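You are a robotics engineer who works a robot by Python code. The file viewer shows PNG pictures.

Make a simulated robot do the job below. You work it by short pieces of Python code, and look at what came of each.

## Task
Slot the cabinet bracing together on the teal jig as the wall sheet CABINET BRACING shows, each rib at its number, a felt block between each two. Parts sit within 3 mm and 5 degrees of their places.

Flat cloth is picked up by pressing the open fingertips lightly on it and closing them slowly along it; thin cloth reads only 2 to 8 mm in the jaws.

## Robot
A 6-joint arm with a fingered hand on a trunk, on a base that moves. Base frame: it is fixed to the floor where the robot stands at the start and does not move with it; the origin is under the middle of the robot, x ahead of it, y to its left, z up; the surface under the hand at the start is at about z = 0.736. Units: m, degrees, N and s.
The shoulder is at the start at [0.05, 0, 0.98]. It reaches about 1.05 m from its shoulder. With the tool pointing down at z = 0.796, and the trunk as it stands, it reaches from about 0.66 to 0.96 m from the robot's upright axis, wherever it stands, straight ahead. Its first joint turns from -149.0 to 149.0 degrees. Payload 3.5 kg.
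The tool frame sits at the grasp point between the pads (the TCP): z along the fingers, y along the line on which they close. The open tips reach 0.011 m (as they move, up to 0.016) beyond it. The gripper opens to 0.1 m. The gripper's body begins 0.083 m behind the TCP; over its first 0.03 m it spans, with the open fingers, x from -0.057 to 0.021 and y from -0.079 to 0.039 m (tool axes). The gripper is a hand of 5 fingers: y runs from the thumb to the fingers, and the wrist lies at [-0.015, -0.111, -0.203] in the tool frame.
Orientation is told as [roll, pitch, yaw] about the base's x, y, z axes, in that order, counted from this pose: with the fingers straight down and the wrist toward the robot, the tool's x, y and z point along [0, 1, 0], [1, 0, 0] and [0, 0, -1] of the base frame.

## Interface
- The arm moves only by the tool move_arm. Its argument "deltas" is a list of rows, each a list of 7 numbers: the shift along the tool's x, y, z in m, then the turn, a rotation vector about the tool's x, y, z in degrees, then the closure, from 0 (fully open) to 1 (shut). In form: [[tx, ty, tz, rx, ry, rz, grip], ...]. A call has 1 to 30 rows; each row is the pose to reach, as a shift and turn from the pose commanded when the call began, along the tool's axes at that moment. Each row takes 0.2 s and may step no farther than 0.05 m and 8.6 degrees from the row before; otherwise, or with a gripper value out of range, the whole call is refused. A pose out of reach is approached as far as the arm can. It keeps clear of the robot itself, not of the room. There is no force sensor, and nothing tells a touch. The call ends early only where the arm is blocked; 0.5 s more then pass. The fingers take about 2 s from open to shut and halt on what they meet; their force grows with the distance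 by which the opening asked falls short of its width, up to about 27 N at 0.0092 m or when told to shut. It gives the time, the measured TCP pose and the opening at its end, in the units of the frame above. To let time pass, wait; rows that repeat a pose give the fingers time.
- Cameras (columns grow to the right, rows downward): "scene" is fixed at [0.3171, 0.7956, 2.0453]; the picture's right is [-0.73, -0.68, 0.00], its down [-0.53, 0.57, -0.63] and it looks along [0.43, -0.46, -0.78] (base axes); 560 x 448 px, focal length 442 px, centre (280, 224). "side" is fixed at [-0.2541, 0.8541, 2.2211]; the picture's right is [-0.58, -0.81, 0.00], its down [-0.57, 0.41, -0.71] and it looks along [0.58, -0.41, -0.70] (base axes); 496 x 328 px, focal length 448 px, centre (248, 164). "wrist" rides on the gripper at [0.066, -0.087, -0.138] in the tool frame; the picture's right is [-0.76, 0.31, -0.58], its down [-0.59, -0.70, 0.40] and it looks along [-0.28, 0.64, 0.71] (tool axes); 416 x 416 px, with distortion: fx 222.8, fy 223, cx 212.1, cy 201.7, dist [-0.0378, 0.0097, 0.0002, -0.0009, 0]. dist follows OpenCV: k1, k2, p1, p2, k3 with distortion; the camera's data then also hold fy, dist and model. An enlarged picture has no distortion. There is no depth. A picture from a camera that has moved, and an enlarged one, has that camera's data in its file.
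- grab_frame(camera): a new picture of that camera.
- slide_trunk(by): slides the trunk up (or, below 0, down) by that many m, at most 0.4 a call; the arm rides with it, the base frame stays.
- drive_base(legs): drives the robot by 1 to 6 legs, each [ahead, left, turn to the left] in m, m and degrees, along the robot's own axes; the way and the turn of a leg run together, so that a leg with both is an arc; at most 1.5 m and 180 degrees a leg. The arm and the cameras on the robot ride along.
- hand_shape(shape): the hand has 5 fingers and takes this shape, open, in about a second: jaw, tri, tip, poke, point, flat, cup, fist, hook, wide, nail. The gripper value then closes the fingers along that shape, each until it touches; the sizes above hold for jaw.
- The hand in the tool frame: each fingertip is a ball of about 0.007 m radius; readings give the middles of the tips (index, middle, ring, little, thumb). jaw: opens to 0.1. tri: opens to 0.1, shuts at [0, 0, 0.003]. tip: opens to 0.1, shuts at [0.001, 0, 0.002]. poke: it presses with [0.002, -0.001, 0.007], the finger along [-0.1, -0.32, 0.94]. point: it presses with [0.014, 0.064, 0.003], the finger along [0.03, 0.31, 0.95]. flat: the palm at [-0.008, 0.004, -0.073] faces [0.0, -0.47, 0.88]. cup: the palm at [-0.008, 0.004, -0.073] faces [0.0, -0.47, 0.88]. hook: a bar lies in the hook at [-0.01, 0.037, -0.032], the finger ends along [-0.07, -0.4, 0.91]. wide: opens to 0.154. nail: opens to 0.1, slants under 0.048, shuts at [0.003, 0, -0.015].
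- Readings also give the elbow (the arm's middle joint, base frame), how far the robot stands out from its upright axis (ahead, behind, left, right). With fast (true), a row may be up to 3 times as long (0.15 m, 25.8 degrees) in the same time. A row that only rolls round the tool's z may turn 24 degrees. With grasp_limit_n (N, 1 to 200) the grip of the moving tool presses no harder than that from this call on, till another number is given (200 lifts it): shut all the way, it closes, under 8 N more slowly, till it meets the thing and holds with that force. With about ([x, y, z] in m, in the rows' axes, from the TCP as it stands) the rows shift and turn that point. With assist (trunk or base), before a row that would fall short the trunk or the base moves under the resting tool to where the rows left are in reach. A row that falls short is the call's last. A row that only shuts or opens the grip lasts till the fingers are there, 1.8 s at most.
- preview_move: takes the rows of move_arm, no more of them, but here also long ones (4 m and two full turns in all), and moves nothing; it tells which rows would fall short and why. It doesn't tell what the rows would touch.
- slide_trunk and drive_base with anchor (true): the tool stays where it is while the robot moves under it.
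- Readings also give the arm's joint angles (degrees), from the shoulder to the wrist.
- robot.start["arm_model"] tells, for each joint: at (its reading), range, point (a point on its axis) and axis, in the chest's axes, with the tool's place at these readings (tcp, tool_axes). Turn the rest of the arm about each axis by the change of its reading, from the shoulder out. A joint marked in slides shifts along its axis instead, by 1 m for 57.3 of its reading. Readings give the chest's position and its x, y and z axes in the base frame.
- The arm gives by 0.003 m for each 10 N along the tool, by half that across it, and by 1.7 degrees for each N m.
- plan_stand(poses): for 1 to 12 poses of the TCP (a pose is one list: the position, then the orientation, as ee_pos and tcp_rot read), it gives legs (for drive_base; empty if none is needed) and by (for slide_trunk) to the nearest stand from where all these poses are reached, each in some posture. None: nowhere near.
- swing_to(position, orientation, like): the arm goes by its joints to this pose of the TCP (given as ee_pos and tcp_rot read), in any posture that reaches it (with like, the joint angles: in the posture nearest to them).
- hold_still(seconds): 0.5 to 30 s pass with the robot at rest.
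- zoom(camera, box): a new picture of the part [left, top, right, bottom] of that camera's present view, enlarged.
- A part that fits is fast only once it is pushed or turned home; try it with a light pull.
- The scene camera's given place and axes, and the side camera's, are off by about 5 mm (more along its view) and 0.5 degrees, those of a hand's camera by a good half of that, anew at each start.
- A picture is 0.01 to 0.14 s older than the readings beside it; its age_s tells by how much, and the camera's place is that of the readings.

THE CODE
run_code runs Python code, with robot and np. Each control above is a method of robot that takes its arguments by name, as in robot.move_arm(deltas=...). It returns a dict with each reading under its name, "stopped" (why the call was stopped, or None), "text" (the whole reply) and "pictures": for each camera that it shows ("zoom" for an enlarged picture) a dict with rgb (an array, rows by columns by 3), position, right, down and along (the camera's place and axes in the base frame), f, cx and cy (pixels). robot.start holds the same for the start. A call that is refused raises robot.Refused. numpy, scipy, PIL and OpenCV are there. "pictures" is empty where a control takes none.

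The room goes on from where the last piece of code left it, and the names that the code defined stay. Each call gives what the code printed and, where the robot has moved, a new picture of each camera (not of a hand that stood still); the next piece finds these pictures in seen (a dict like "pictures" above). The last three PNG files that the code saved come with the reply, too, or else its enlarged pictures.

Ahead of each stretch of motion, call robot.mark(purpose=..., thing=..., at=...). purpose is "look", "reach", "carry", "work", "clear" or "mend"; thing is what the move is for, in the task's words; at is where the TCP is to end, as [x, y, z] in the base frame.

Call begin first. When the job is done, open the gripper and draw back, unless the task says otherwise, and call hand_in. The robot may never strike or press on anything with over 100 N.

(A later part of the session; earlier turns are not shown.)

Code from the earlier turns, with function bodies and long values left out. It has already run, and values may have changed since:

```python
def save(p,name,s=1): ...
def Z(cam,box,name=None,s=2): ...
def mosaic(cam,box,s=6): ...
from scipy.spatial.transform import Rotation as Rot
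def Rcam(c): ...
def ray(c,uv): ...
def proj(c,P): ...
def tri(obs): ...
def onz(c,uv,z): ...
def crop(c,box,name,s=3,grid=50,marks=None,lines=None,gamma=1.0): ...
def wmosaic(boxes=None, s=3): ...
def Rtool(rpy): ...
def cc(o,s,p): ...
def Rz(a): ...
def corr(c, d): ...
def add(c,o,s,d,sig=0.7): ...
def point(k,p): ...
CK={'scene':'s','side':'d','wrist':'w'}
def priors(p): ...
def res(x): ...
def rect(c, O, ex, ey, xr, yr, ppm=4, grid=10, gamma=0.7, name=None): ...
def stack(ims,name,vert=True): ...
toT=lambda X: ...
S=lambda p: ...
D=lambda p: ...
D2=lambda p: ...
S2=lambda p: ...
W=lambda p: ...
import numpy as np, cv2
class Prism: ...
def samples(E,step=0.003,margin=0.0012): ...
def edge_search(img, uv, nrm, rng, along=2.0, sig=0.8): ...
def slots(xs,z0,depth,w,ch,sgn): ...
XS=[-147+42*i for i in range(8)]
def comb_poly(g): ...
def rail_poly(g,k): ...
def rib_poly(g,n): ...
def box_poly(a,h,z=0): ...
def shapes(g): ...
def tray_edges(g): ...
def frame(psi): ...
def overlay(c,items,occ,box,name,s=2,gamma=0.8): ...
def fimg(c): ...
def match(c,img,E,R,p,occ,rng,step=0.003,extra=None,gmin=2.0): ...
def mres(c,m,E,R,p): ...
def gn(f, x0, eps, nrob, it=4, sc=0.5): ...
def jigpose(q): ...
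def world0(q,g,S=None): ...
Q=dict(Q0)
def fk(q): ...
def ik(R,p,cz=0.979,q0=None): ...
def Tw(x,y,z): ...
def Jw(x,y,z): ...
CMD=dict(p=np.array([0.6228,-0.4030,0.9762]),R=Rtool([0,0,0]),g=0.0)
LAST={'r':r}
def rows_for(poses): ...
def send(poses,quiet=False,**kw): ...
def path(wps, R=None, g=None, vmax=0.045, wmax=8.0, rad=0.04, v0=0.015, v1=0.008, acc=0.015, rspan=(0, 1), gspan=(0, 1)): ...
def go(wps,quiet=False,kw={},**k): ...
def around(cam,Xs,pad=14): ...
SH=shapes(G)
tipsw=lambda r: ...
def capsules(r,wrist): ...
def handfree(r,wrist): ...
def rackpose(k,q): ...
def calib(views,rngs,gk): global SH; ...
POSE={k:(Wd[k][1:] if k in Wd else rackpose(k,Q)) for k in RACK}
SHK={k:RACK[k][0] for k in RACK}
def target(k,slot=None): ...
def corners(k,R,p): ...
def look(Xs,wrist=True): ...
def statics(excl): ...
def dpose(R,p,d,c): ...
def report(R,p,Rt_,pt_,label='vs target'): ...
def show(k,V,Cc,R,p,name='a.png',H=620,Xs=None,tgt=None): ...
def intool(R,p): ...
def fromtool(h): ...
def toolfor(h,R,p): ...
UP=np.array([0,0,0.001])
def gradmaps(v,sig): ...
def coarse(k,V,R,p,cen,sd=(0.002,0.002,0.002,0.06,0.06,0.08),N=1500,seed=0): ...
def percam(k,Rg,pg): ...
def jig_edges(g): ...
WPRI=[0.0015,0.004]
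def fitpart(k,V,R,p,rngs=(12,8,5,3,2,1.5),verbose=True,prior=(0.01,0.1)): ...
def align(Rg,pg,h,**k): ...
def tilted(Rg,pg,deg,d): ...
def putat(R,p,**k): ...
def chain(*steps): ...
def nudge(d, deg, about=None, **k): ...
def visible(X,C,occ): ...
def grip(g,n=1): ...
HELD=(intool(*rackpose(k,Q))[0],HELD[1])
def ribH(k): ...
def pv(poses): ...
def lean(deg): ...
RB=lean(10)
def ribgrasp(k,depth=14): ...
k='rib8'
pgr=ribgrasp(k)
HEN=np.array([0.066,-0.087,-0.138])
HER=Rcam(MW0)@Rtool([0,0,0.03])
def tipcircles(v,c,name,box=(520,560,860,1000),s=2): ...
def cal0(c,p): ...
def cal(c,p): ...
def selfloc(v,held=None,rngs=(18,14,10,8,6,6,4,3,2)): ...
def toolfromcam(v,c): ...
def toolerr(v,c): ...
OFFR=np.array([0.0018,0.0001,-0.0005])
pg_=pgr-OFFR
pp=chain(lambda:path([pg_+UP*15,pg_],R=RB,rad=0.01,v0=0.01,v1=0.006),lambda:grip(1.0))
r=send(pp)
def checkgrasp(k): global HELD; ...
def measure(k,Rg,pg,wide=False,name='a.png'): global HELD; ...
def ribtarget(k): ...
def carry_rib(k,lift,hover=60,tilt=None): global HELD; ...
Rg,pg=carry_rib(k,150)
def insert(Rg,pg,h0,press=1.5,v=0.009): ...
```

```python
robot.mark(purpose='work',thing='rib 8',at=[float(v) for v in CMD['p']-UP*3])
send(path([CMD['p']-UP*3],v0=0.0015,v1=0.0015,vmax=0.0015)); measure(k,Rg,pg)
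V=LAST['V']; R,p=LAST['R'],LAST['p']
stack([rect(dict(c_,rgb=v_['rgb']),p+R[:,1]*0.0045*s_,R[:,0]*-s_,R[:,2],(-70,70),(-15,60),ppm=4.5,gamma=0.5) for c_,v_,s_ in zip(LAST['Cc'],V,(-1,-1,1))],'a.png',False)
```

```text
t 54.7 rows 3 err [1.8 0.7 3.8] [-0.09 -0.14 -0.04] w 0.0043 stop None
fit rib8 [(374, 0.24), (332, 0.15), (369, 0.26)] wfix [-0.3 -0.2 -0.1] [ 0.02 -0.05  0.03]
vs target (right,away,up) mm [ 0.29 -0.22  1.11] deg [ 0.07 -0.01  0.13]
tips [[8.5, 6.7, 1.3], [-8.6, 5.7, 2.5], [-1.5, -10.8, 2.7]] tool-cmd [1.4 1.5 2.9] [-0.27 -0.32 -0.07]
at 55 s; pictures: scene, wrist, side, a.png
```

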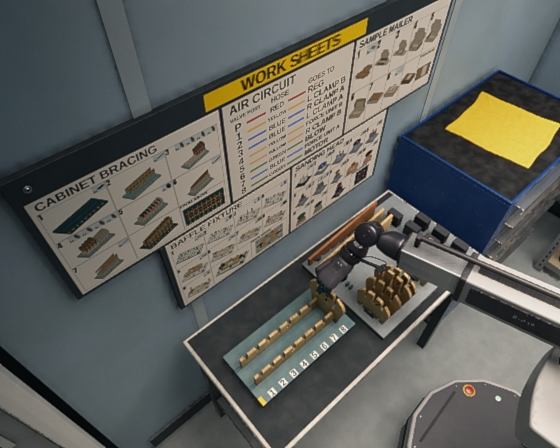

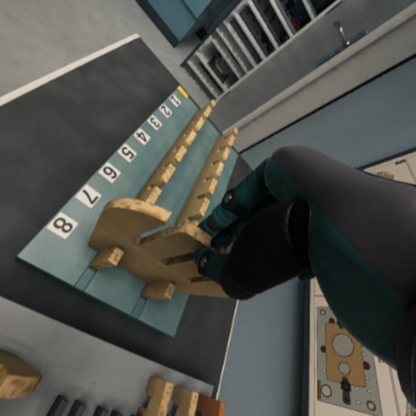

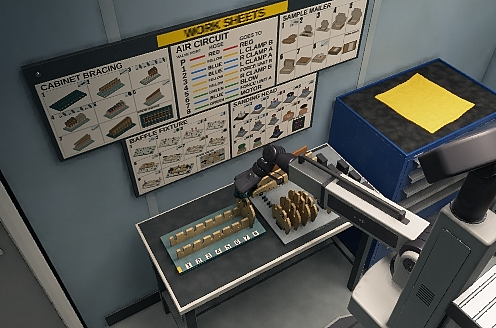

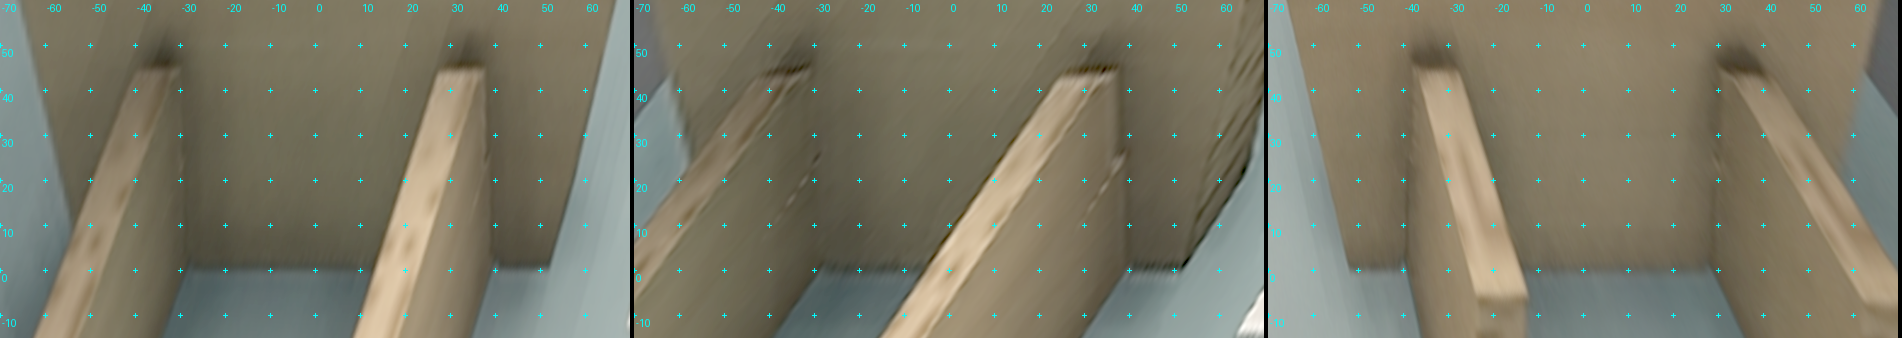

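```python
V=LAST['V']; F,jp=jigpose(Q)
for j,s_ in (('combA',34),('combB',-34)):
    R_,p_,_,q=fitpart(j,V,*POSE[j],rngs=(3,2,1.5)); report(R_,p_,*target(j,s_),j)
pb=POSE['combB'][1]; yb=(F.T@(pb-jp))[1]-0.0045
ims=[rect(dict(c_,rgb=v_['rgb']),jp+F[:,1]*yb,F[:,0],F[:,2],(85,180),(-8,58),ppm=6.5,gamma=0.7,grid=5) for c_,v_ in zip(LAST['Cc'],V)]
stack(ims,'a.png',False)
```

```text
fit combA [(231, 0.16), (282, 0.15), (406, 0.22)] wfix [-0.1 -0.  -0. ] [ 0.   -0.02  0.01]
combA (right,away,up) mm [-0.05 -0.48 -0.23] deg [-0.24 -0.08 -0.01]
fit combB [(176, 0.13), (324, 0.13), (445, 0.24)] wfix [-0.5 -0.2 -0.1] [ 0.02 -0.08  0.05]
combB (right,away,up) mm [-0.52  0.53  0.  ] deg [ 0.25 -0.04 -0.07]
at 55 s; pictures: a.png
```

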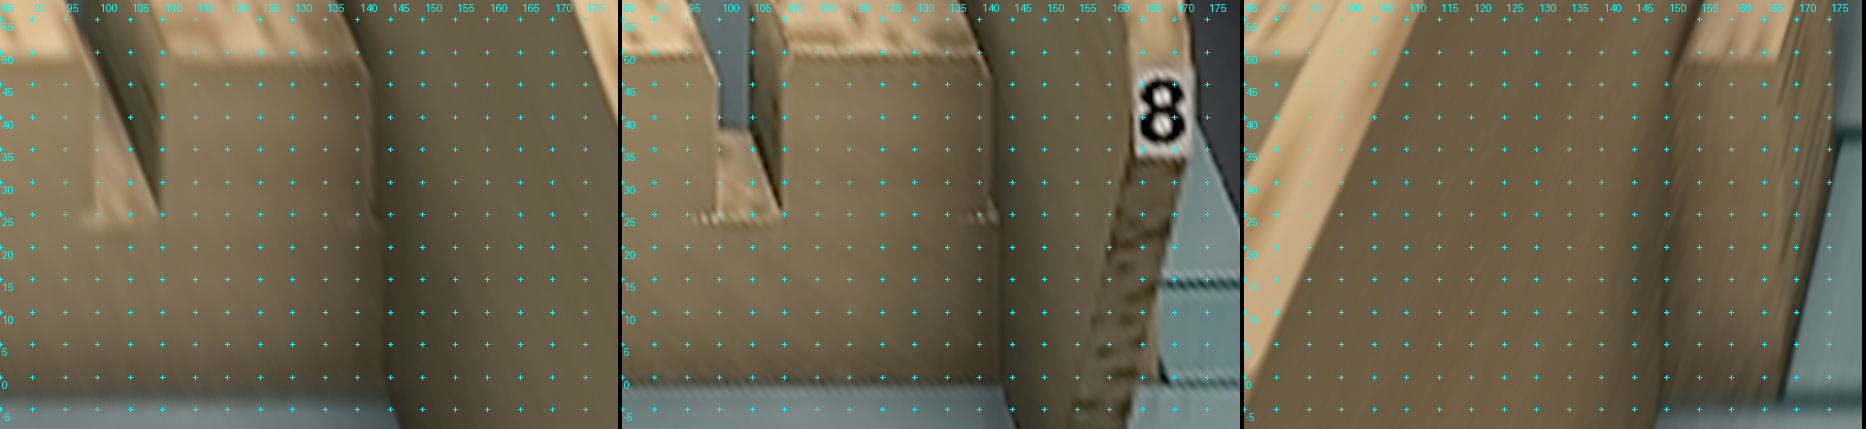

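```python
pdown=CMD['p'].copy()
send(path([CMD['p']+UP*7],v0=0.0025,v1=0.002,vmax=0.0025)); measure(k,Rg,pg)
for j,s_ in (('combA',34),('combB',-34)):
    R_,p_,_,q=fitpart(j,LAST['V'],*POSE[j],rngs=(3,2,1.5),verbose=False); report(R_,p_,*target(j,s_),j)
```

```text
t 55.9 rows 4 err [2.7 0.3 0.1] [-0.09 -0.14 -0.04] w 0.0047 stop None
fit rib8 [(378, 0.24), (334, 0.12), (392, 0.27)] wfix [-0.3 -0.1 -0.1] [ 0.02 -0.05  0.02]
vs target (right,away,up) mm [ 0.07 -0.29  3.76] deg [ 0.1   0.14 -0.57]
tips [[8.5, 6.7, 1.3], [-7.7, 7.0, 2.6], [0.1, -9.7, 2.7]] tool-cmd [ 1.5  1.1 -0.6] [-0.32 -0.21 -0.04]
combA (right,away,up) mm [-0.03 -0.51 -0.25] deg [-0.29 -0.09 -0.02]
combB (right,away,up) mm [-0.4   0.34 -0.01] deg [ 0.12 -0.08 -0.1 ]
at 56 s; pictures: scene, wrist, side, a.png
```

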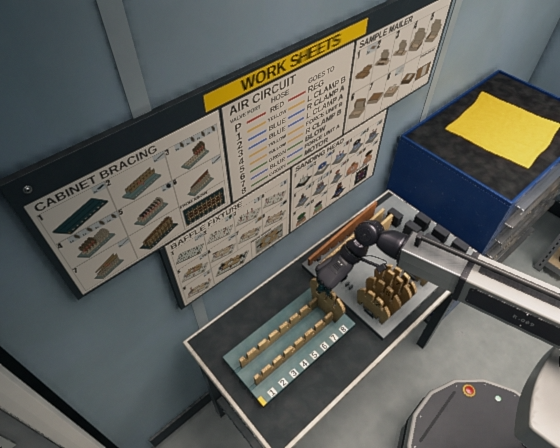

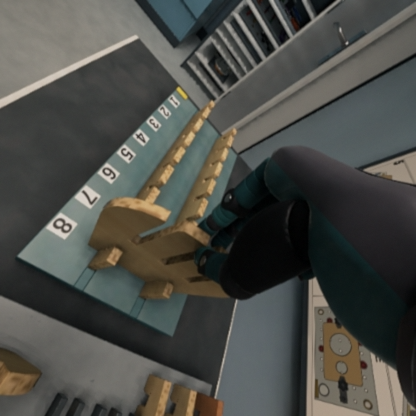

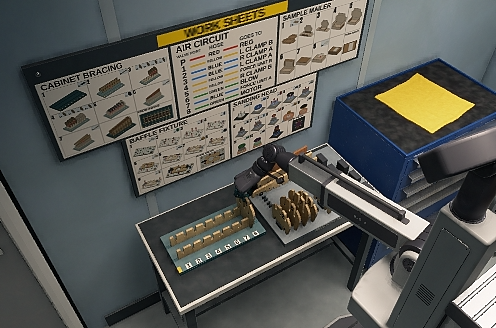

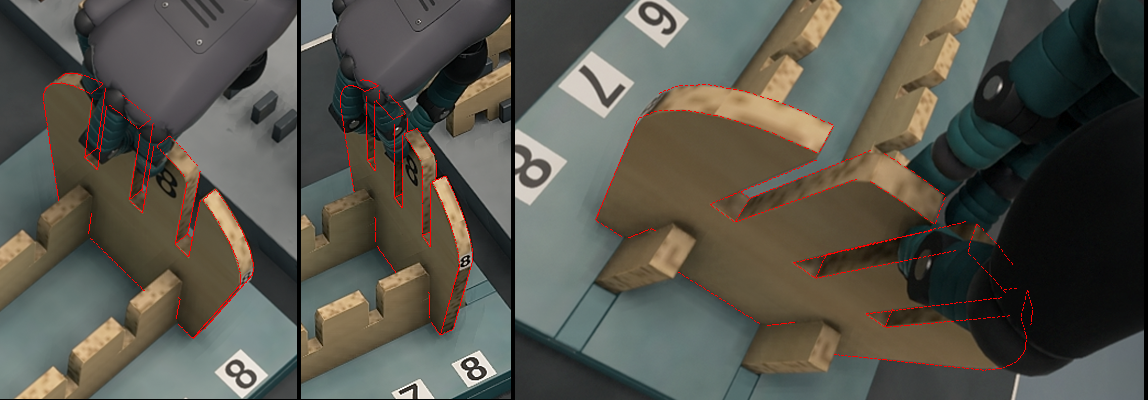

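```python
def gripoff(k):
    Rt_,pt_=toolfromcam(LAST['V'][-1],LAST['Cc'][-1]); gp=LAST['p']+LAST['R']@np.array([0,0,(ribH(k)-12)*1e-3]); o=Rt_.T@(gp-pt_); print('grip point in tool',(o*1000).round(1)); return o
o=gripoff(k)
RIBZ=1.1
send(insert(Rg,pg+UP*RIBZ,1.5,press=1.2),quiet=True); POSE[k]=(Rg,pg+UP*RIBZ)
OFFR=np.array([0.0011,0.0007,0.0]); RIBY=o[1]
def ribgrasp(k,depth=15):
    return POSE[k][1]+UP*(ribH(k)-depth)-RB@np.array([-0.0007,RIBY,0.003])-OFFR
def release_and_fetch(kprev,k,zt=0.945,go_=0.78):
    robot.mark(purpose='clear',thing='rib '+kprev[3],at=[float(v) for v in np.r_[CMD['p'][:2],zt]])
    send(grip(go_),quiet=True)
    pgr=ribgrasp(k); robot.mark(purpose='reach',thing='rib '+k[3],at=[float(v) for v in pgr])
    pp=chain(lambda:path([np.r_[CMD['p'][:2],zt],np.r_[pgr[:2],zt],pgr],R=RB,rad=[0.028,0.025],v0=0.012,v1=0.006,acc=0.012,rspan=(0.15,0.8)),lambda:grip(1.0,3))
    t=pv(pp)
    if not t.startswith('every'): raise RuntimeError(t)
    r=send(pp); print(r['fingertips'][:2],r['fingertips'][4]); checkgrasp(k)
def checkplaced(k,s=None):
    V=look(corners(k,*POSE[k]),wrist=False); R,p,Cc,q=fitpart(k,V,*POSE[k],rngs=(6,4,3,2,1.5,1.5)); report(R,p,*target(k,s),k+' placed'); POSE[k]=(R,p)
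release_and_fetch('rib8','rib7'); checkplaced('rib8')
```

```text
grip point in tool [ 0.  -4.9  5.9]
t 62.1 rows 14 err [1.2 0.3 1.4] [-0.22 -0.18  0.38] w 0.0103 stop None
[[0.008, 0.0115, 0.003], [-0.0092, 0.0067, 0.0043]] [-0.0001, -0.0107, 0.0019]
tool-cmd [-0.4  1.6  0.9] [-0.37 -0.11  0.19]
fit rib7 [(376, 0.2)] wfix [-0.1 -0.   0. ] [ 0.   -0.01  0.01]
vs rack (right,away,up) mm [ 0.14 -0.31 -0.29] deg [ 0.01 -1.06 -1.76]
fit rib8 [(592, 0.18), (500, 0.12)] wfix [0. 0. 0.] [0. 0. 0.]
rib8 placed (right,away,up) mm [-0.16 -0.35  1.44] deg [ 0.07  0.   -0.52]
at 62 s; pictures: scene, wrist, side, a.png
```

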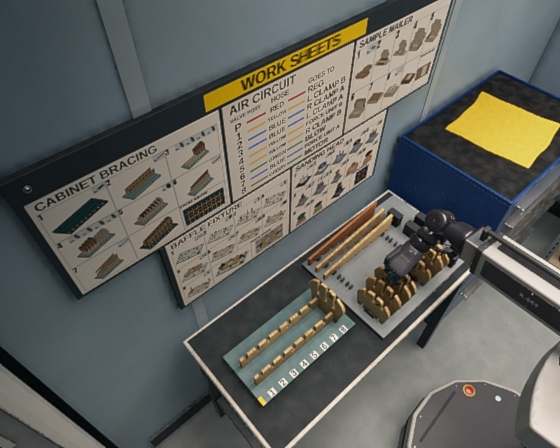

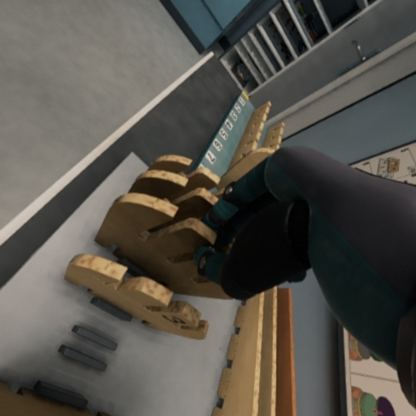

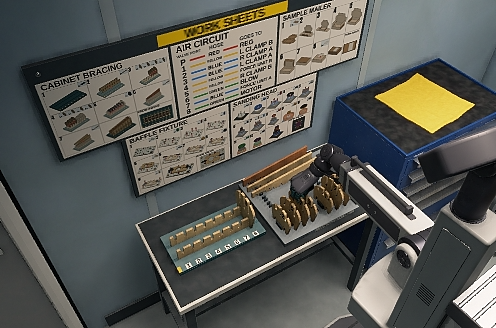

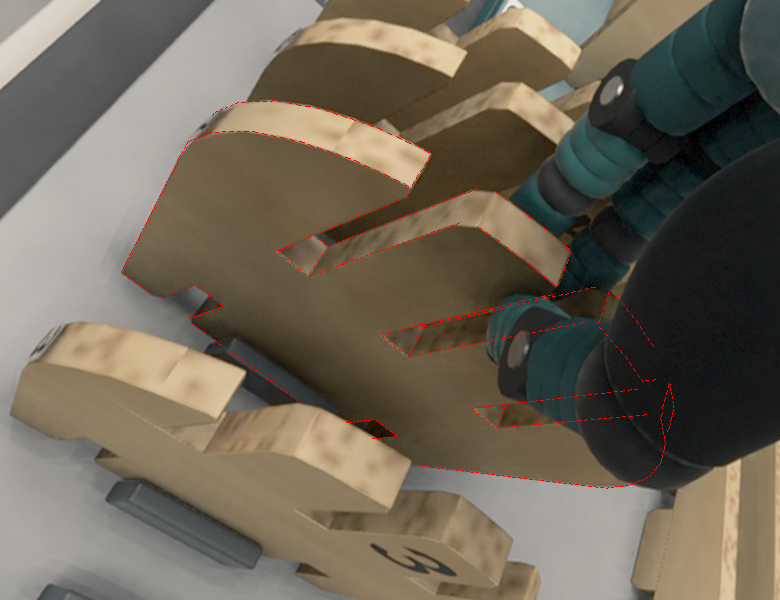

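```python
r=send(grip(1.0,3)); print(r['fingertips']); checkgrasp('rib7'); k='rib7'; gripoff(k)
v=LAST['V'][0]; s=around('scene',[CMD['p']],8); u=proj(cal(s,Q),CMD['p']); s2=around('side',[CMD['p']],8); u2=proj(cal(s2,Q),CMD['p'])
stack([tipcircles(v,LAST['Cc'][0],None,(540,680,780,920),2.5),crop(s,[u[0]-70,u[1]-70,u[0]+70,u[1]+70],None,4.2,0,gamma=0.6),crop(s2,[u2[0]-60,u2[1]-60,u2[0]+60,u2[1]+60],None,5,0,gamma=0.6)],'a.png',False)
```

```text
t 62.9 rows 3 err [1.1 0.3 1.5] [-0.22 -0.18  0.38] w 0.0086 stop None
[[0.0081, 0.0086, 0.0016], [-0.0092, 0.0067, 0.0043], [-0.023, -0.0194, -0.0546], [-0.0317, -0.0167, -0.062], [-0.0009, -0.0101, 0.0022]]
tool-cmd [-0.5  1.6  1. ] [-0.37 -0.1   0.25]
fit rib7 [(382, 0.21)] wfix [-0.1 -0.   0. ] [ 0.01 -0.01  0.01]
vs rack (right,away,up) mm [ 0.16 -0.4  -0.17] deg [ 0.08 -1.11 -1.75]
grip point in tool [-2.1 -3.5  1.4]
at 63 s; pictures: scene, wrist, side, a.png
```

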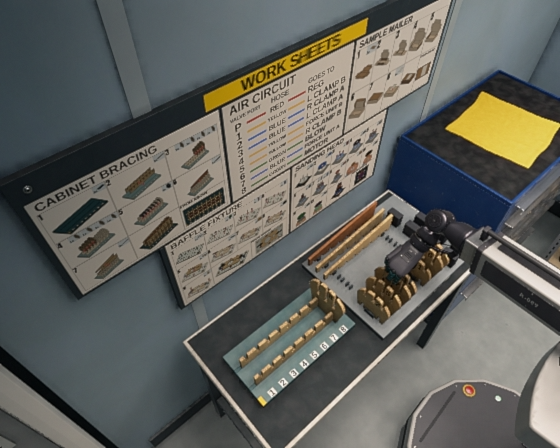

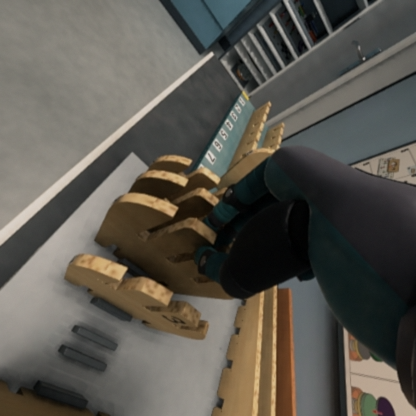

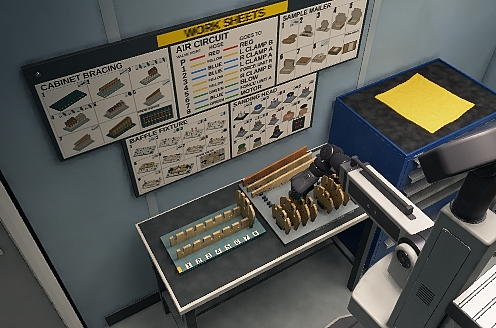

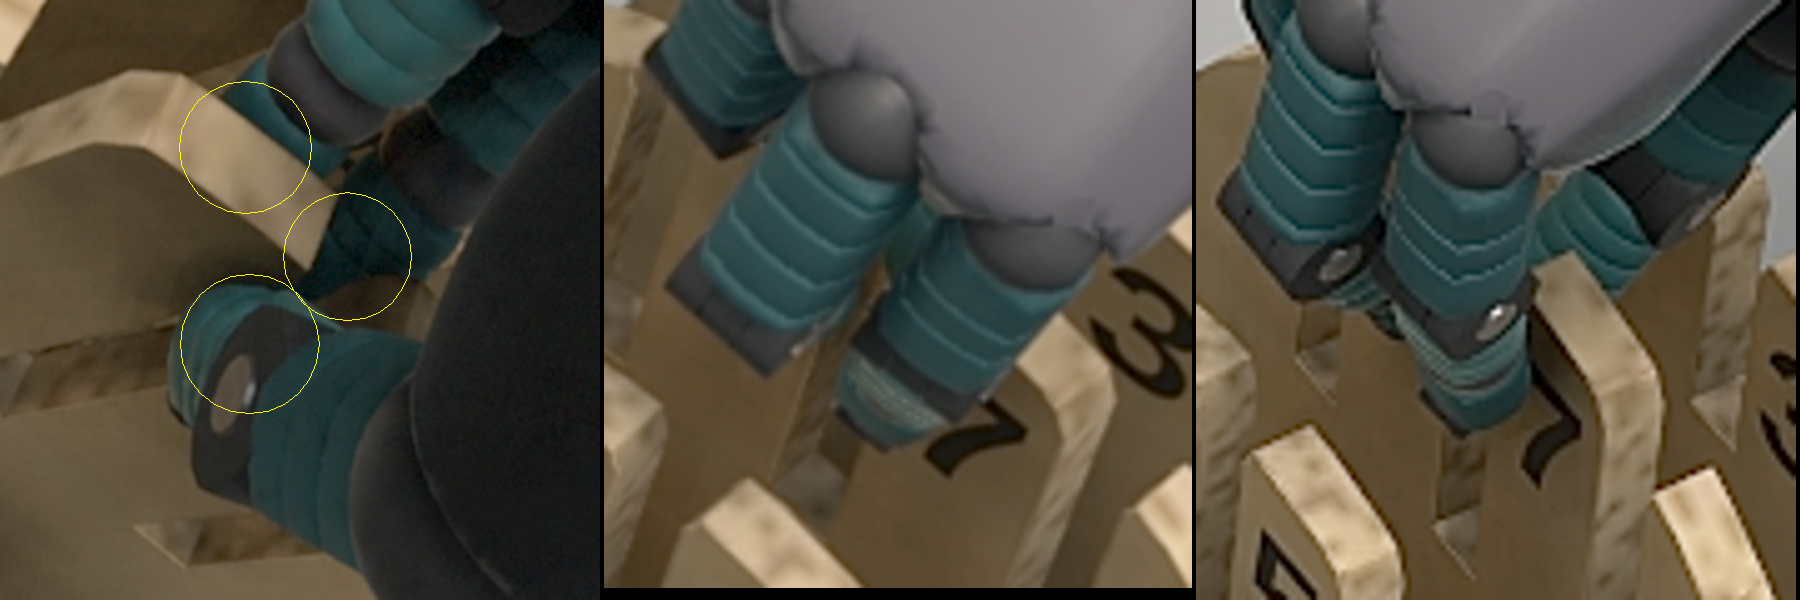

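```python
Rg,pg=carry_rib(k,160,hover=62); measure(k,Rg,pg,wide=True); gripoff(k)
R,p=LAST['R'],LAST['p']; V=LAST['V']
im=stack([rect(dict(c_,rgb=v_['rgb']),p+R[:,1]*0.0045*s_,R[:,0]*-s_,R[:,2],(-60,60),(-8,35),ppm=5,gamma=0.6,grid=5) for c_,v_,s_ in zip(LAST['Cc'],V,(-1,-1,1))],'b.png',False)
```

```text
t 66.7 rows 17 err [ 0.9 -0.7 -0.2] [-0.3   0.03 -0.17] w 0.0073 stop None
fit rib7 [(329, 0.17), (335, 0.15), (434, 0.39)] wfix [-0.1 -0.1 -0. ] [ 0.01 -0.02  0.02]
vs target (right,away,up) mm [ 3.83  4.02 60.52] deg [  1.9   -1.06 -14.49]
tips [[8.2, 10.5, 2.2], [-9.2, 6.3, 4.1], [1.5, -7.7, 2.1]] tool-cmd [ 0.9  0.6 -1. ] [-0.44 -0.14 -0.1 ]
grip point in tool [-1.  -3.7  0.8]
at 67 s; pictures: scene, wrist, side, a.png, b.png
```

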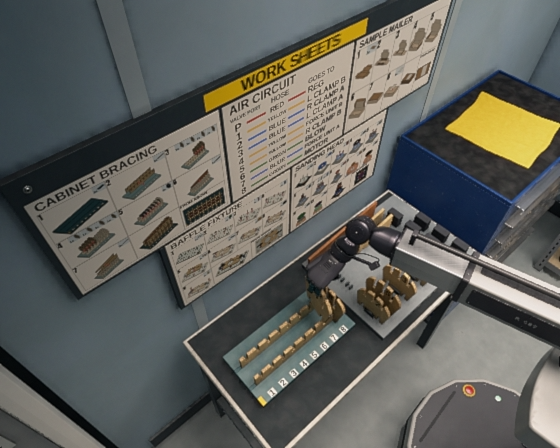

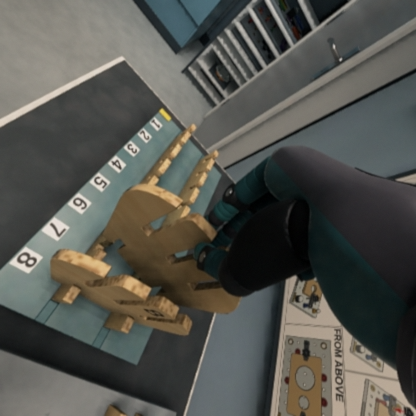

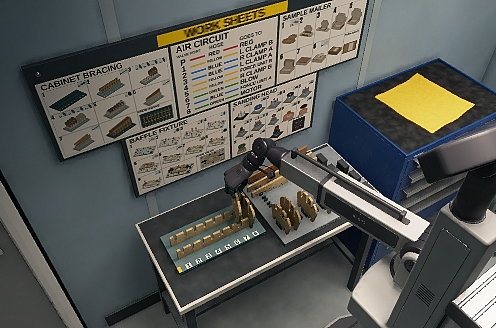

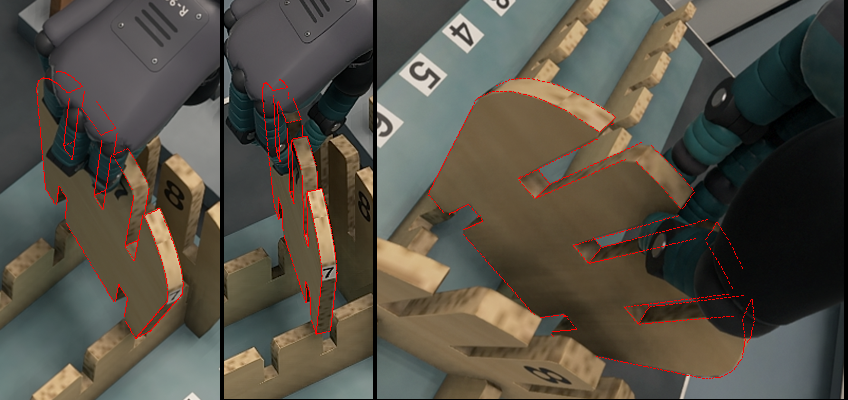

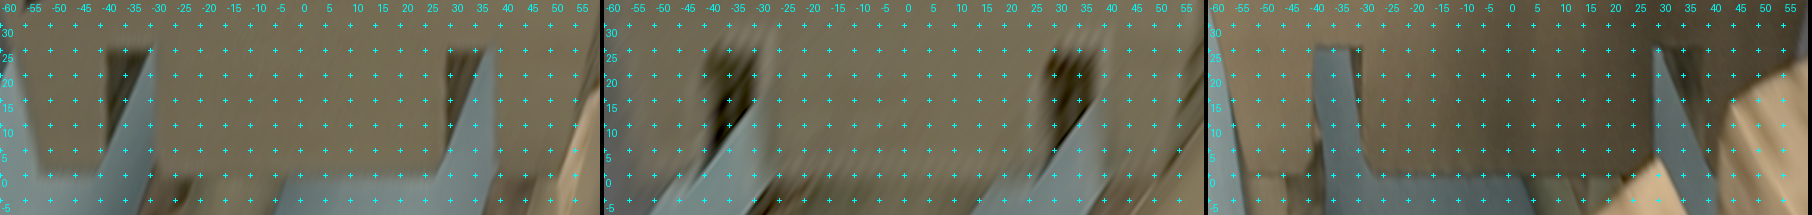

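```python
R1,p1=toolfor(HELD,Rg,pg+UP*54); pp=path([p1],R=R1,v0=0.003,v1=0.002,acc=0.002,wmax=3.5); print(pv(pp))
send(pp); measure(k,Rg,pg)
```

```text
every row is in reach
t 68.4 rows 7 err [ 2.1  0.4 -0.2] [-0.27 -0.1   0.06] w 0.0073 stop None
fit rib7 [(383, 0.21), (357, 0.14), (426, 0.26)] wfix [-0.2 -0.1 -0.1] [ 0.01 -0.04  0.04]
vs target (right,away,up) mm [-0.91  0.6  54.13] deg [ 0.08  0.2  -0.04]
tips [[8.2, 10.5, 2.2], [-9.2, 6.3, 4.1], [1.5, -7.7, 2.1]] tool-cmd [ 1.1  1.2 -0.8] [-0.31 -0.21 -0.12]
at 68 s; pictures: scene, wrist, side, a.png
```

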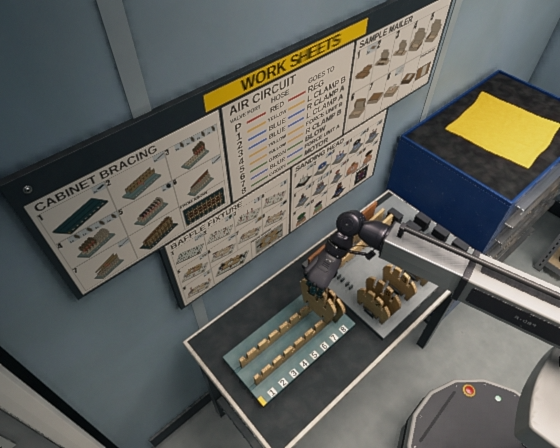

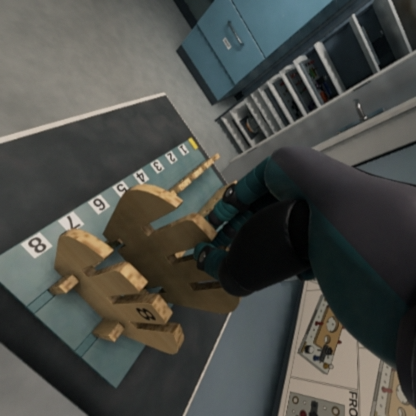

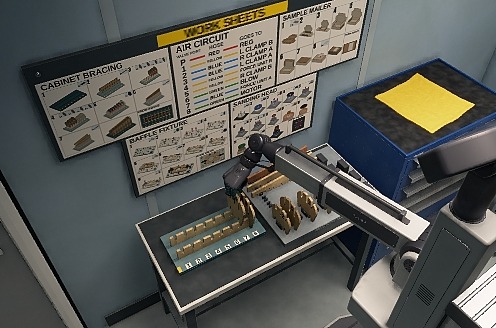

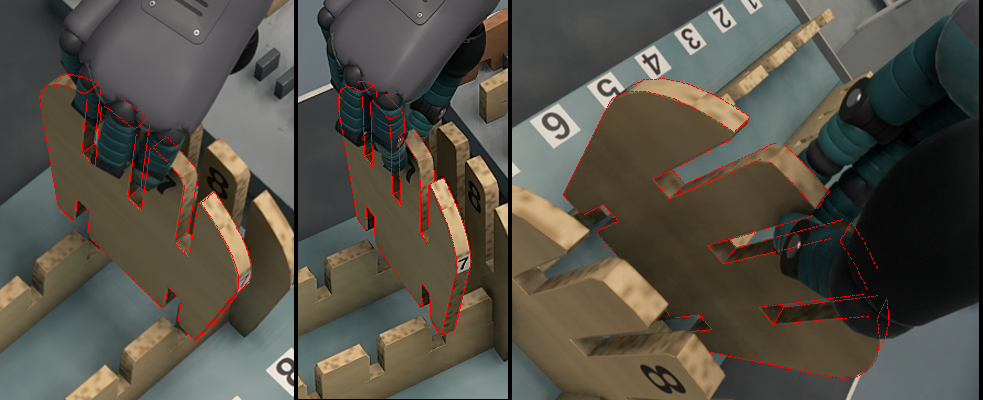

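```python
RIBZ=1.2
send(insert(Rg,pg+UP*RIBZ,49,press=2.0)); d,a=measure(k,Rg,pg)
```

```text
t 70.6 rows 9 err [1.2 0.  1.4] [ 0.02 -0.18 -0.18] w 0.0074 stop None
fit rib7 [(328, 0.18), (289, 0.11), (264, 0.33)] wfix [-0. -0. -0.] [ 0.   -0.01  0.02]
vs target (right,away,up) mm [-0.36 -0.27  1.23] deg [ 0.06  0.12 -0.12]
tips [[8.2, 10.5, 2.2], [-9.2, 6.3, 4.1], [0.9, -8.3, 1.4]] tool-cmd [0.7 1.2 1.1] [-0.18 -0.31 -0.22]
at 71 s; pictures: scene, wrist, side, a.png
```

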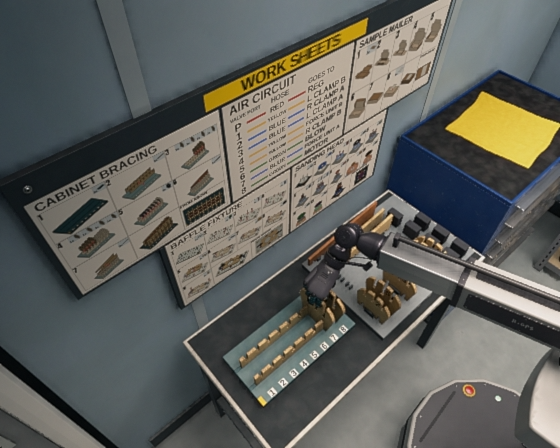

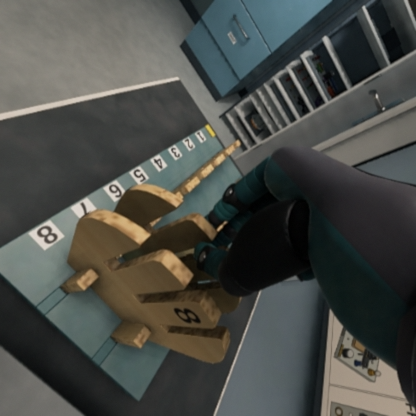

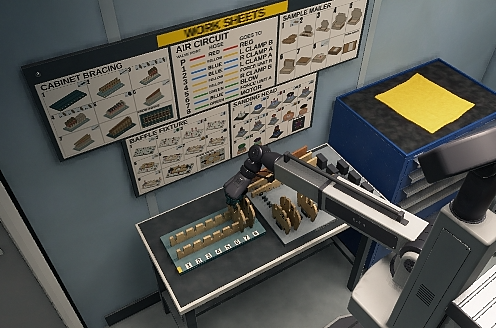

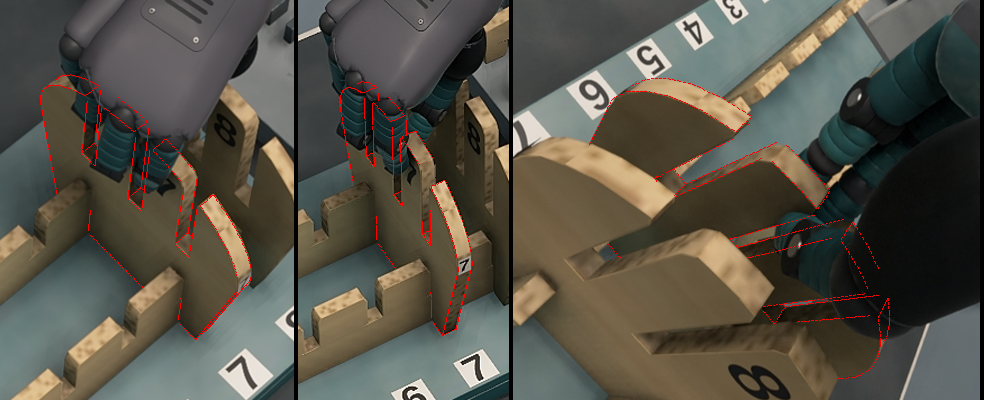

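```python
POSE[k]=(LAST['R'],LAST['p'])
OFFR=np.array([0.0002,0.0010,0.0008]); RIBY=-0.0032
def ribgrasp(k,depth=14):
    return POSE[k][1]+UP*(ribH(k)-depth)-RB@np.array([0.0002,RIBY,0.003])-OFFR
def release_and_fetch(kprev,k,zt=0.94,go_=0.79):
    robot.mark(purpose='clear',thing='rib '+kprev[3],at=[float(v) for v in np.r_[CMD['p'][:2],zt]])
    send(grip(go_),quiet=True)
    pgr=ribgrasp(k); robot.mark(purpose='reach',thing='rib '+k[3],at=[float(v) for v in pgr])
    pp=chain(lambda:path([np.r_[CMD['p'][:2],zt],np.r_[pgr[:2],zt],pgr],R=RB,rad=[0.025,0.025],v0=0.012,v1=0.006,acc=0.012,rspan=(0.12,0.8)),lambda:grip(1.0,4))
    t=pv(pp)
    if not t.startswith('every'): raise RuntimeError(t)
    r=send(pp); print(r['fingertips'][:2],r['fingertips'][4]); checkgrasp(k); gripoff(k); checkplaced(kprev)
k='rib6'; release_and_fetch('rib7',k)
```

```text
t 77.3 rows 19 err [ 2.9 -0.8 -1.8] [ 0.1  -0.01  0.08] w 0.0079 stop None
[[0.0079, 0.0118, 0.0036], [-0.0092, 0.0075, 0.0046]] [0.0001, -0.0097, 0.0022]
tool-cmd [ 1.5  0.5 -1.1] [-0.07  0.04  0.06]
fit rib6 [(306, 0.2)] wfix [ 0. -0.  0.] [0.01 0.   0.  ]
vs rack (right,away,up) mm [0.05 0.57 0.  ] deg [-0.12 -0.08 -1.95]
grip point in tool [ 0.  -2.7 -0.9]
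fit rib7 [(563, 0.2), (474, 0.17)] wfix [0. 0. 0.] [0. 0. 0.]
rib7 placed (right,away,up) mm [-0.5  -0.33  1.41] deg [ 0.1   0.01 -0.46]
at 77 s; pictures: scene, wrist, side, a.png
```

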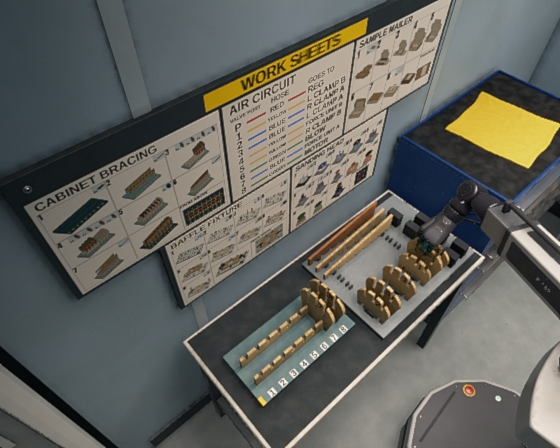

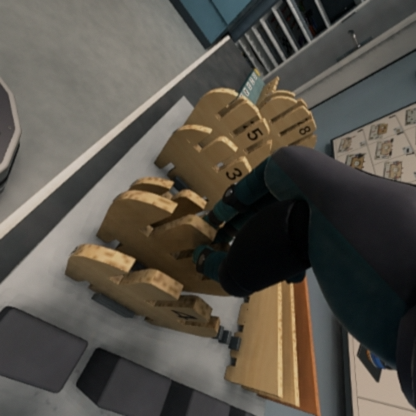

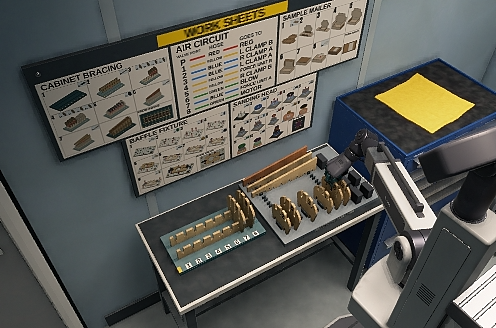

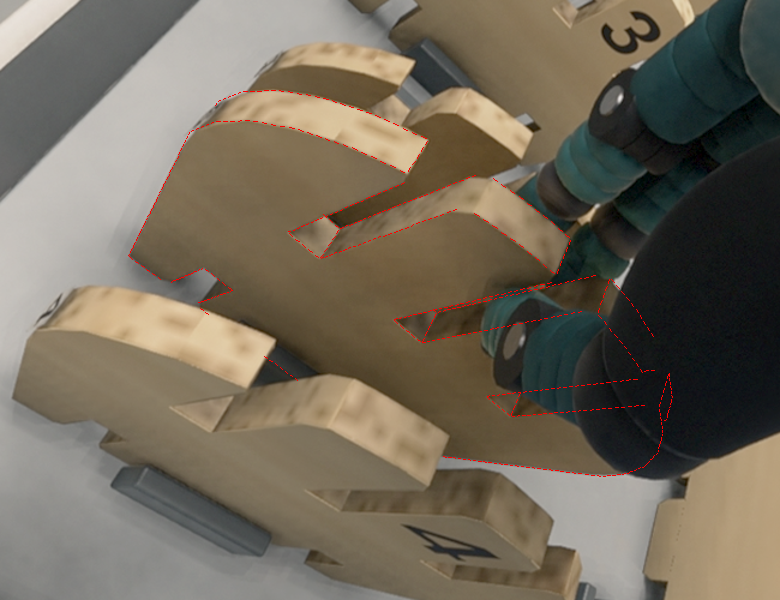

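```python
Rg,pg=carry_rib(k,160,hover=62); d,a=measure(k,Rg,pg,wide=True); gripoff(k)
```

```text
t 82.3 rows 22 err [ 2.8 -0.5 -0.6] [-0.    0.   -0.17] w 0.0055 stop None
fit rib6 [(293, 0.2), (315, 0.13), (396, 0.37)] wfix [0.2 0.1 0. ] [-0.01  0.03 -0.01]
vs target (right,away,up) mm [ 7.53  0.51 62.59] deg [-0.27 -3.7  -7.85]
tips [[7.7, 10.4, 3.2], [-8.5, 7.4, 3.3], [1.4, -6.6, 2.4]] tool-cmd [ 2.7  0.3 -0.8] [-0.19 -0.08 -0.2 ]
grip point in tool [-0.4 -2.6 -0.9]
at 82 s; pictures: scene, wrist, side, a.png
```

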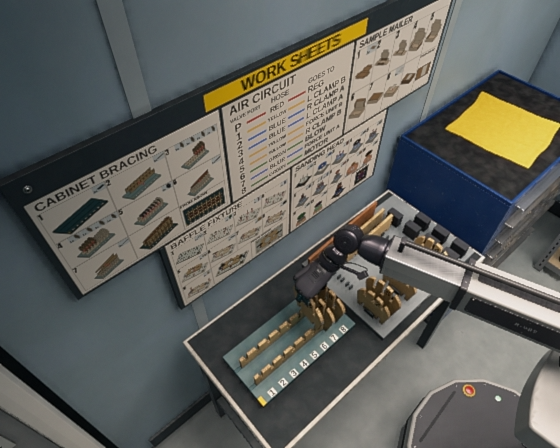

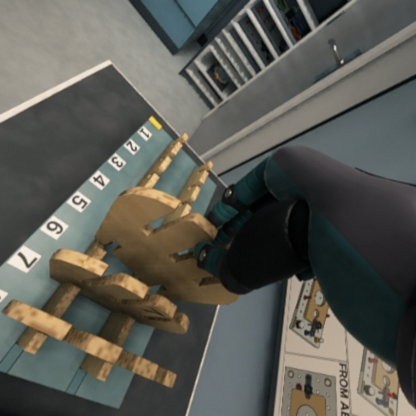

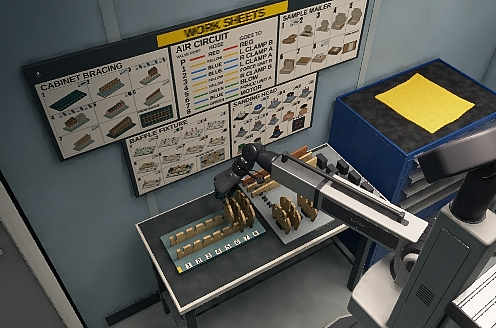

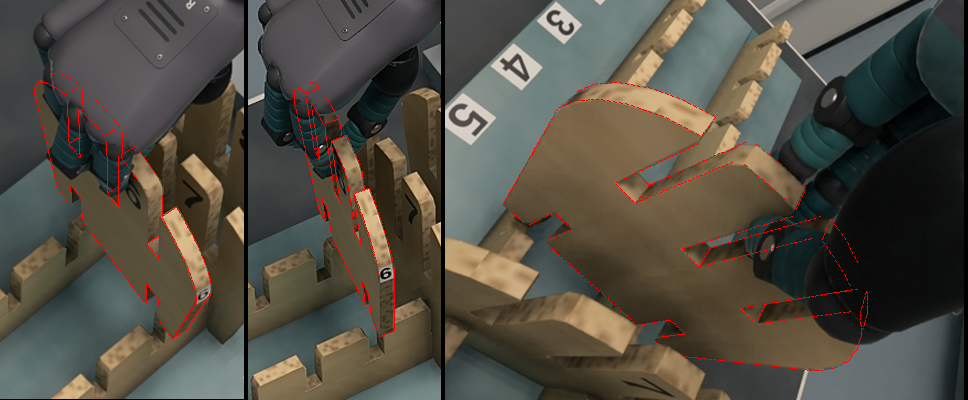

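```python
def seat_rib(k,Rg,pg,d,a):
    for i in range(3):
        if np.abs(a).max()<2.0 and (i==0 or np.abs(d[:2]).max()<2.5): break
        R1,p1=toolfor(HELD,Rg,pg+UP*54); pp=path([p1],R=R1,v0=0.003,v1=0.002,acc=0.002,wmax=3.5); t=pv(pp)
        if not t.startswith('every'): raise RuntimeError(t)
        send(pp); d,a=measure(k,Rg,pg)
    else: print('not settled'); return False
    send(insert(Rg,pg+UP*RIBZ,50,press=2.0)); d,a=measure(k,Rg,pg)
    ok=abs(d[2]-RIBZ)<0.8 and np.abs(d[:2]).max()<1.5
    if ok: POSE[k]=(LAST['R'],LAST['p'])
    print('seated',ok); return ok
seat_rib(k,Rg,pg,d,a)
```

```text
t 83.3 rows 4 err [ 2.5 -1.1 -1.6] [-0.07  0.01 -0.04] w 0.0055 stop None
fit rib6 [(345, 0.19), (330, 0.14), (374, 0.3)] wfix [ 0. -0. -0.] [0. 0. 0.]
vs target (right,away,up) mm [ 0.81  0.43 53.23] deg [ 0.14 -0.21  0.28]
tips [[7.7, 10.4, 3.2], [-8.5, 7.4, 3.3], [1.4, -6.6, 2.4]] tool-cmd [ 2.6  0.2 -1.3] [-0.21 -0.2   0.04]
t 85.4 rows 9 err [ 1.8 -0.9  0.4] [-0.09 -0.1  -0.16] w 0.0055 stop None
fit rib6 [(299, 0.15), (268, 0.16), (227, 0.31)] wfix [-0. -0. -0.] [ 0.01 -0.01  0.02]
vs target (right,away,up) mm [-0.29 -0.64  1.16] deg [ 0.14  0.02 -0.14]
tips [[7.7, 10.4, 3.2], [-8.5, 7.4, 3.3], [1.4, -6.6, 2.4]] tool-cmd [1.5 0.5 0.3] [-0.26 -0.15 -0.06]
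seated True
at 85 s; pictures: scene, wrist, side, a.png
```

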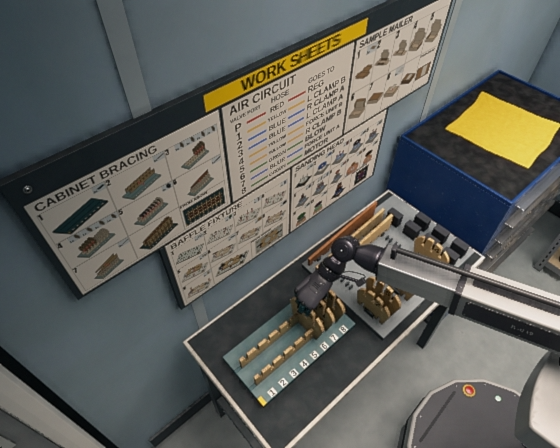

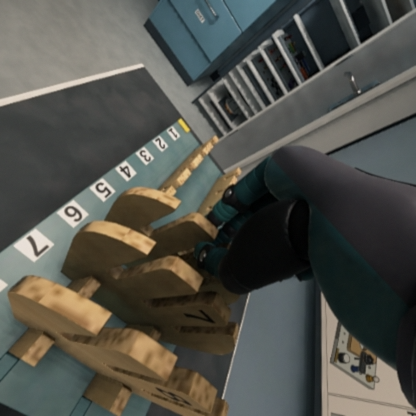

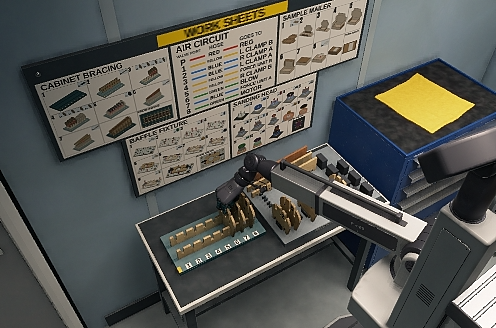

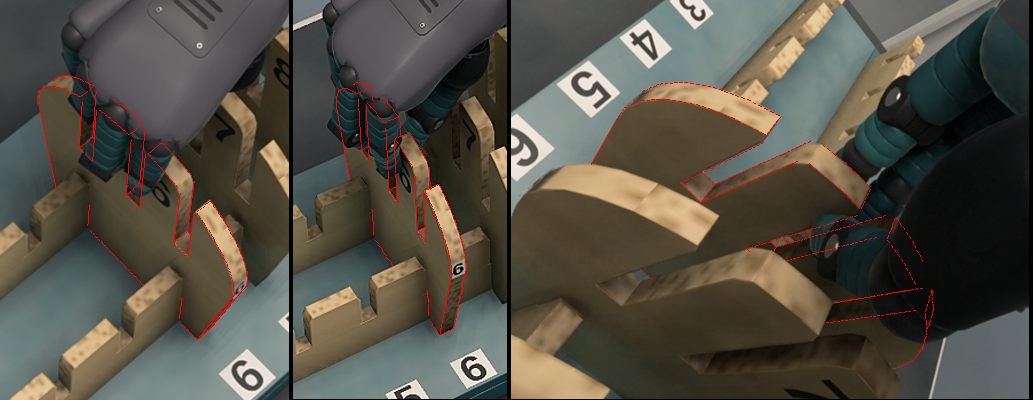

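```python
RB0=RB.copy(); RB=Rz(np.radians(6))@RB0; OFFR=np.array([0.0007,0.0008,0.0003])
k='rib5'; release_and_fetch('rib6',k)
```

```text
t 91.9 rows 16 err [ 3.  -0.9 -0.2] [-0.2  -0.1   0.28] w 0.0043 stop None
[[0.0076, 0.0111, 0.0028], [-0.0092, 0.0079, 0.0034]] [0.001, -0.0075, 0.0027]
tool-cmd [ 2.   0.7 -0. ] [-0.33 -0.2   0.17]
fit rib5 [(356, 0.24)] wfix [-0.1 -0.   0.1] [ 0.01 -0.01  0.01]
vs rack (right,away,up) mm [ 0.41  1.07 -0.11] deg [-0.08 -0.97 -1.53]
grip point in tool [-0.3 -1.8  0.8]
fit rib6 [(520, 0.19), (439, 0.19)] wfix [0. 0. 0.] [0. 0. 0.]
rib6 placed (right,away,up) mm [-0.3  -0.58  1.24] deg [ 0.11  0.04 -0.29]
at 92 s; pictures: scene, wrist, side, a.png
```

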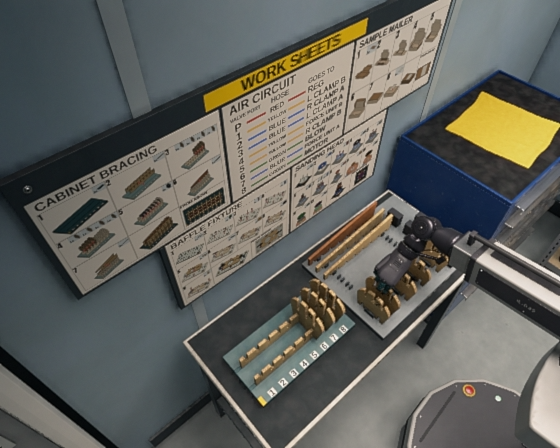

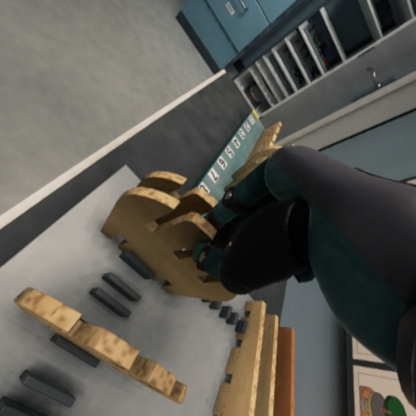

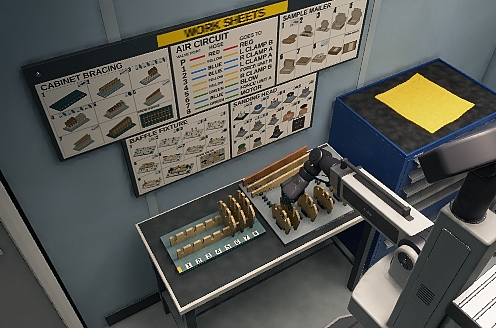

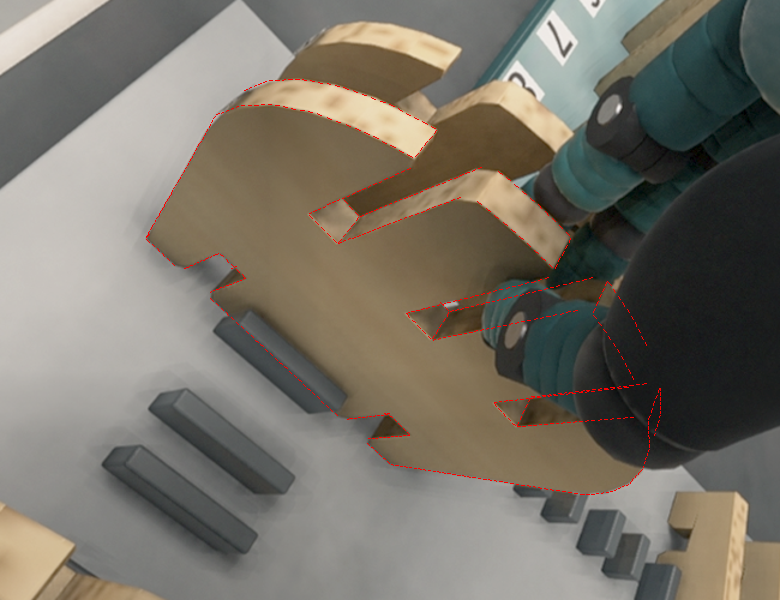

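```python
Rg,pg=carry_rib(k,160,hover=60); d,a=measure(k,Rg,pg,wide=True); seat_rib(k,Rg,pg,d,a)
```

```text
t 96.0 rows 18 err [ 1.2  0.2 -1. ] [0.1  0.   0.13] w 0.0041 stop None
fit rib5 [(310, 0.19), (290, 0.17), (367, 0.35)] wfix [ 0. -0. -0.] [-0. -0.  0.]
vs target (right,away,up) mm [ 4.01  3.53 59.33] deg [ 2.39 -2.18 -2.01]
tips [[7.5, 10.5, 3.4], [-9.2, 7.9, 3.4], [0.9, -6.2, 2.0]] tool-cmd [ 0.9  1.4 -1.3] [-0.1  -0.03  0.01]
t 97.0 rows 3 err [ 2.2  0.2 -1.1] [-0.04 -0.02 -0.14] w 0.0041 stop None
fit rib5 [(317, 0.18), (305, 0.16), (372, 0.32)] wfix [-0.1 -0.  -0. ] [ 0.   -0.01  0.01]
vs target (right,away,up) mm [ 0.95  1.43 53.32] deg [ 0.28 -0.19 -0.17]
tips [[7.5, 10.5, 3.4], [-9.2, 7.9, 3.4], [0.9, -6.2, 2.0]] tool-cmd [ 1.6  0.9 -1.9] [-0.26 -0.19 -0.2 ]
t 99.0 rows 9 err [1.7 1.2 0.9] [ 0.13 -0.07  0.1 ] w 0.0041 stop None
fit rib5 [(276, 0.17), (243, 0.21), (239, 0.29)] wfix [-0.1 -0.  -0. ] [ 0.   -0.01  0.02]
vs target (right,away,up) mm [-0.29 -0.35  1.08] deg [0.03 0.02 0.3 ]
tips [[7.5, 10.5, 3.4], [-9.2, 7.9, 3.4], [0.9, -6.2, 2.0]] tool-cmd [ 1.3  1.2 -0.3] [-0.17 -0.13  0.11]
seated True
at 99 s; pictures: scene, wrist, side, a.png
```

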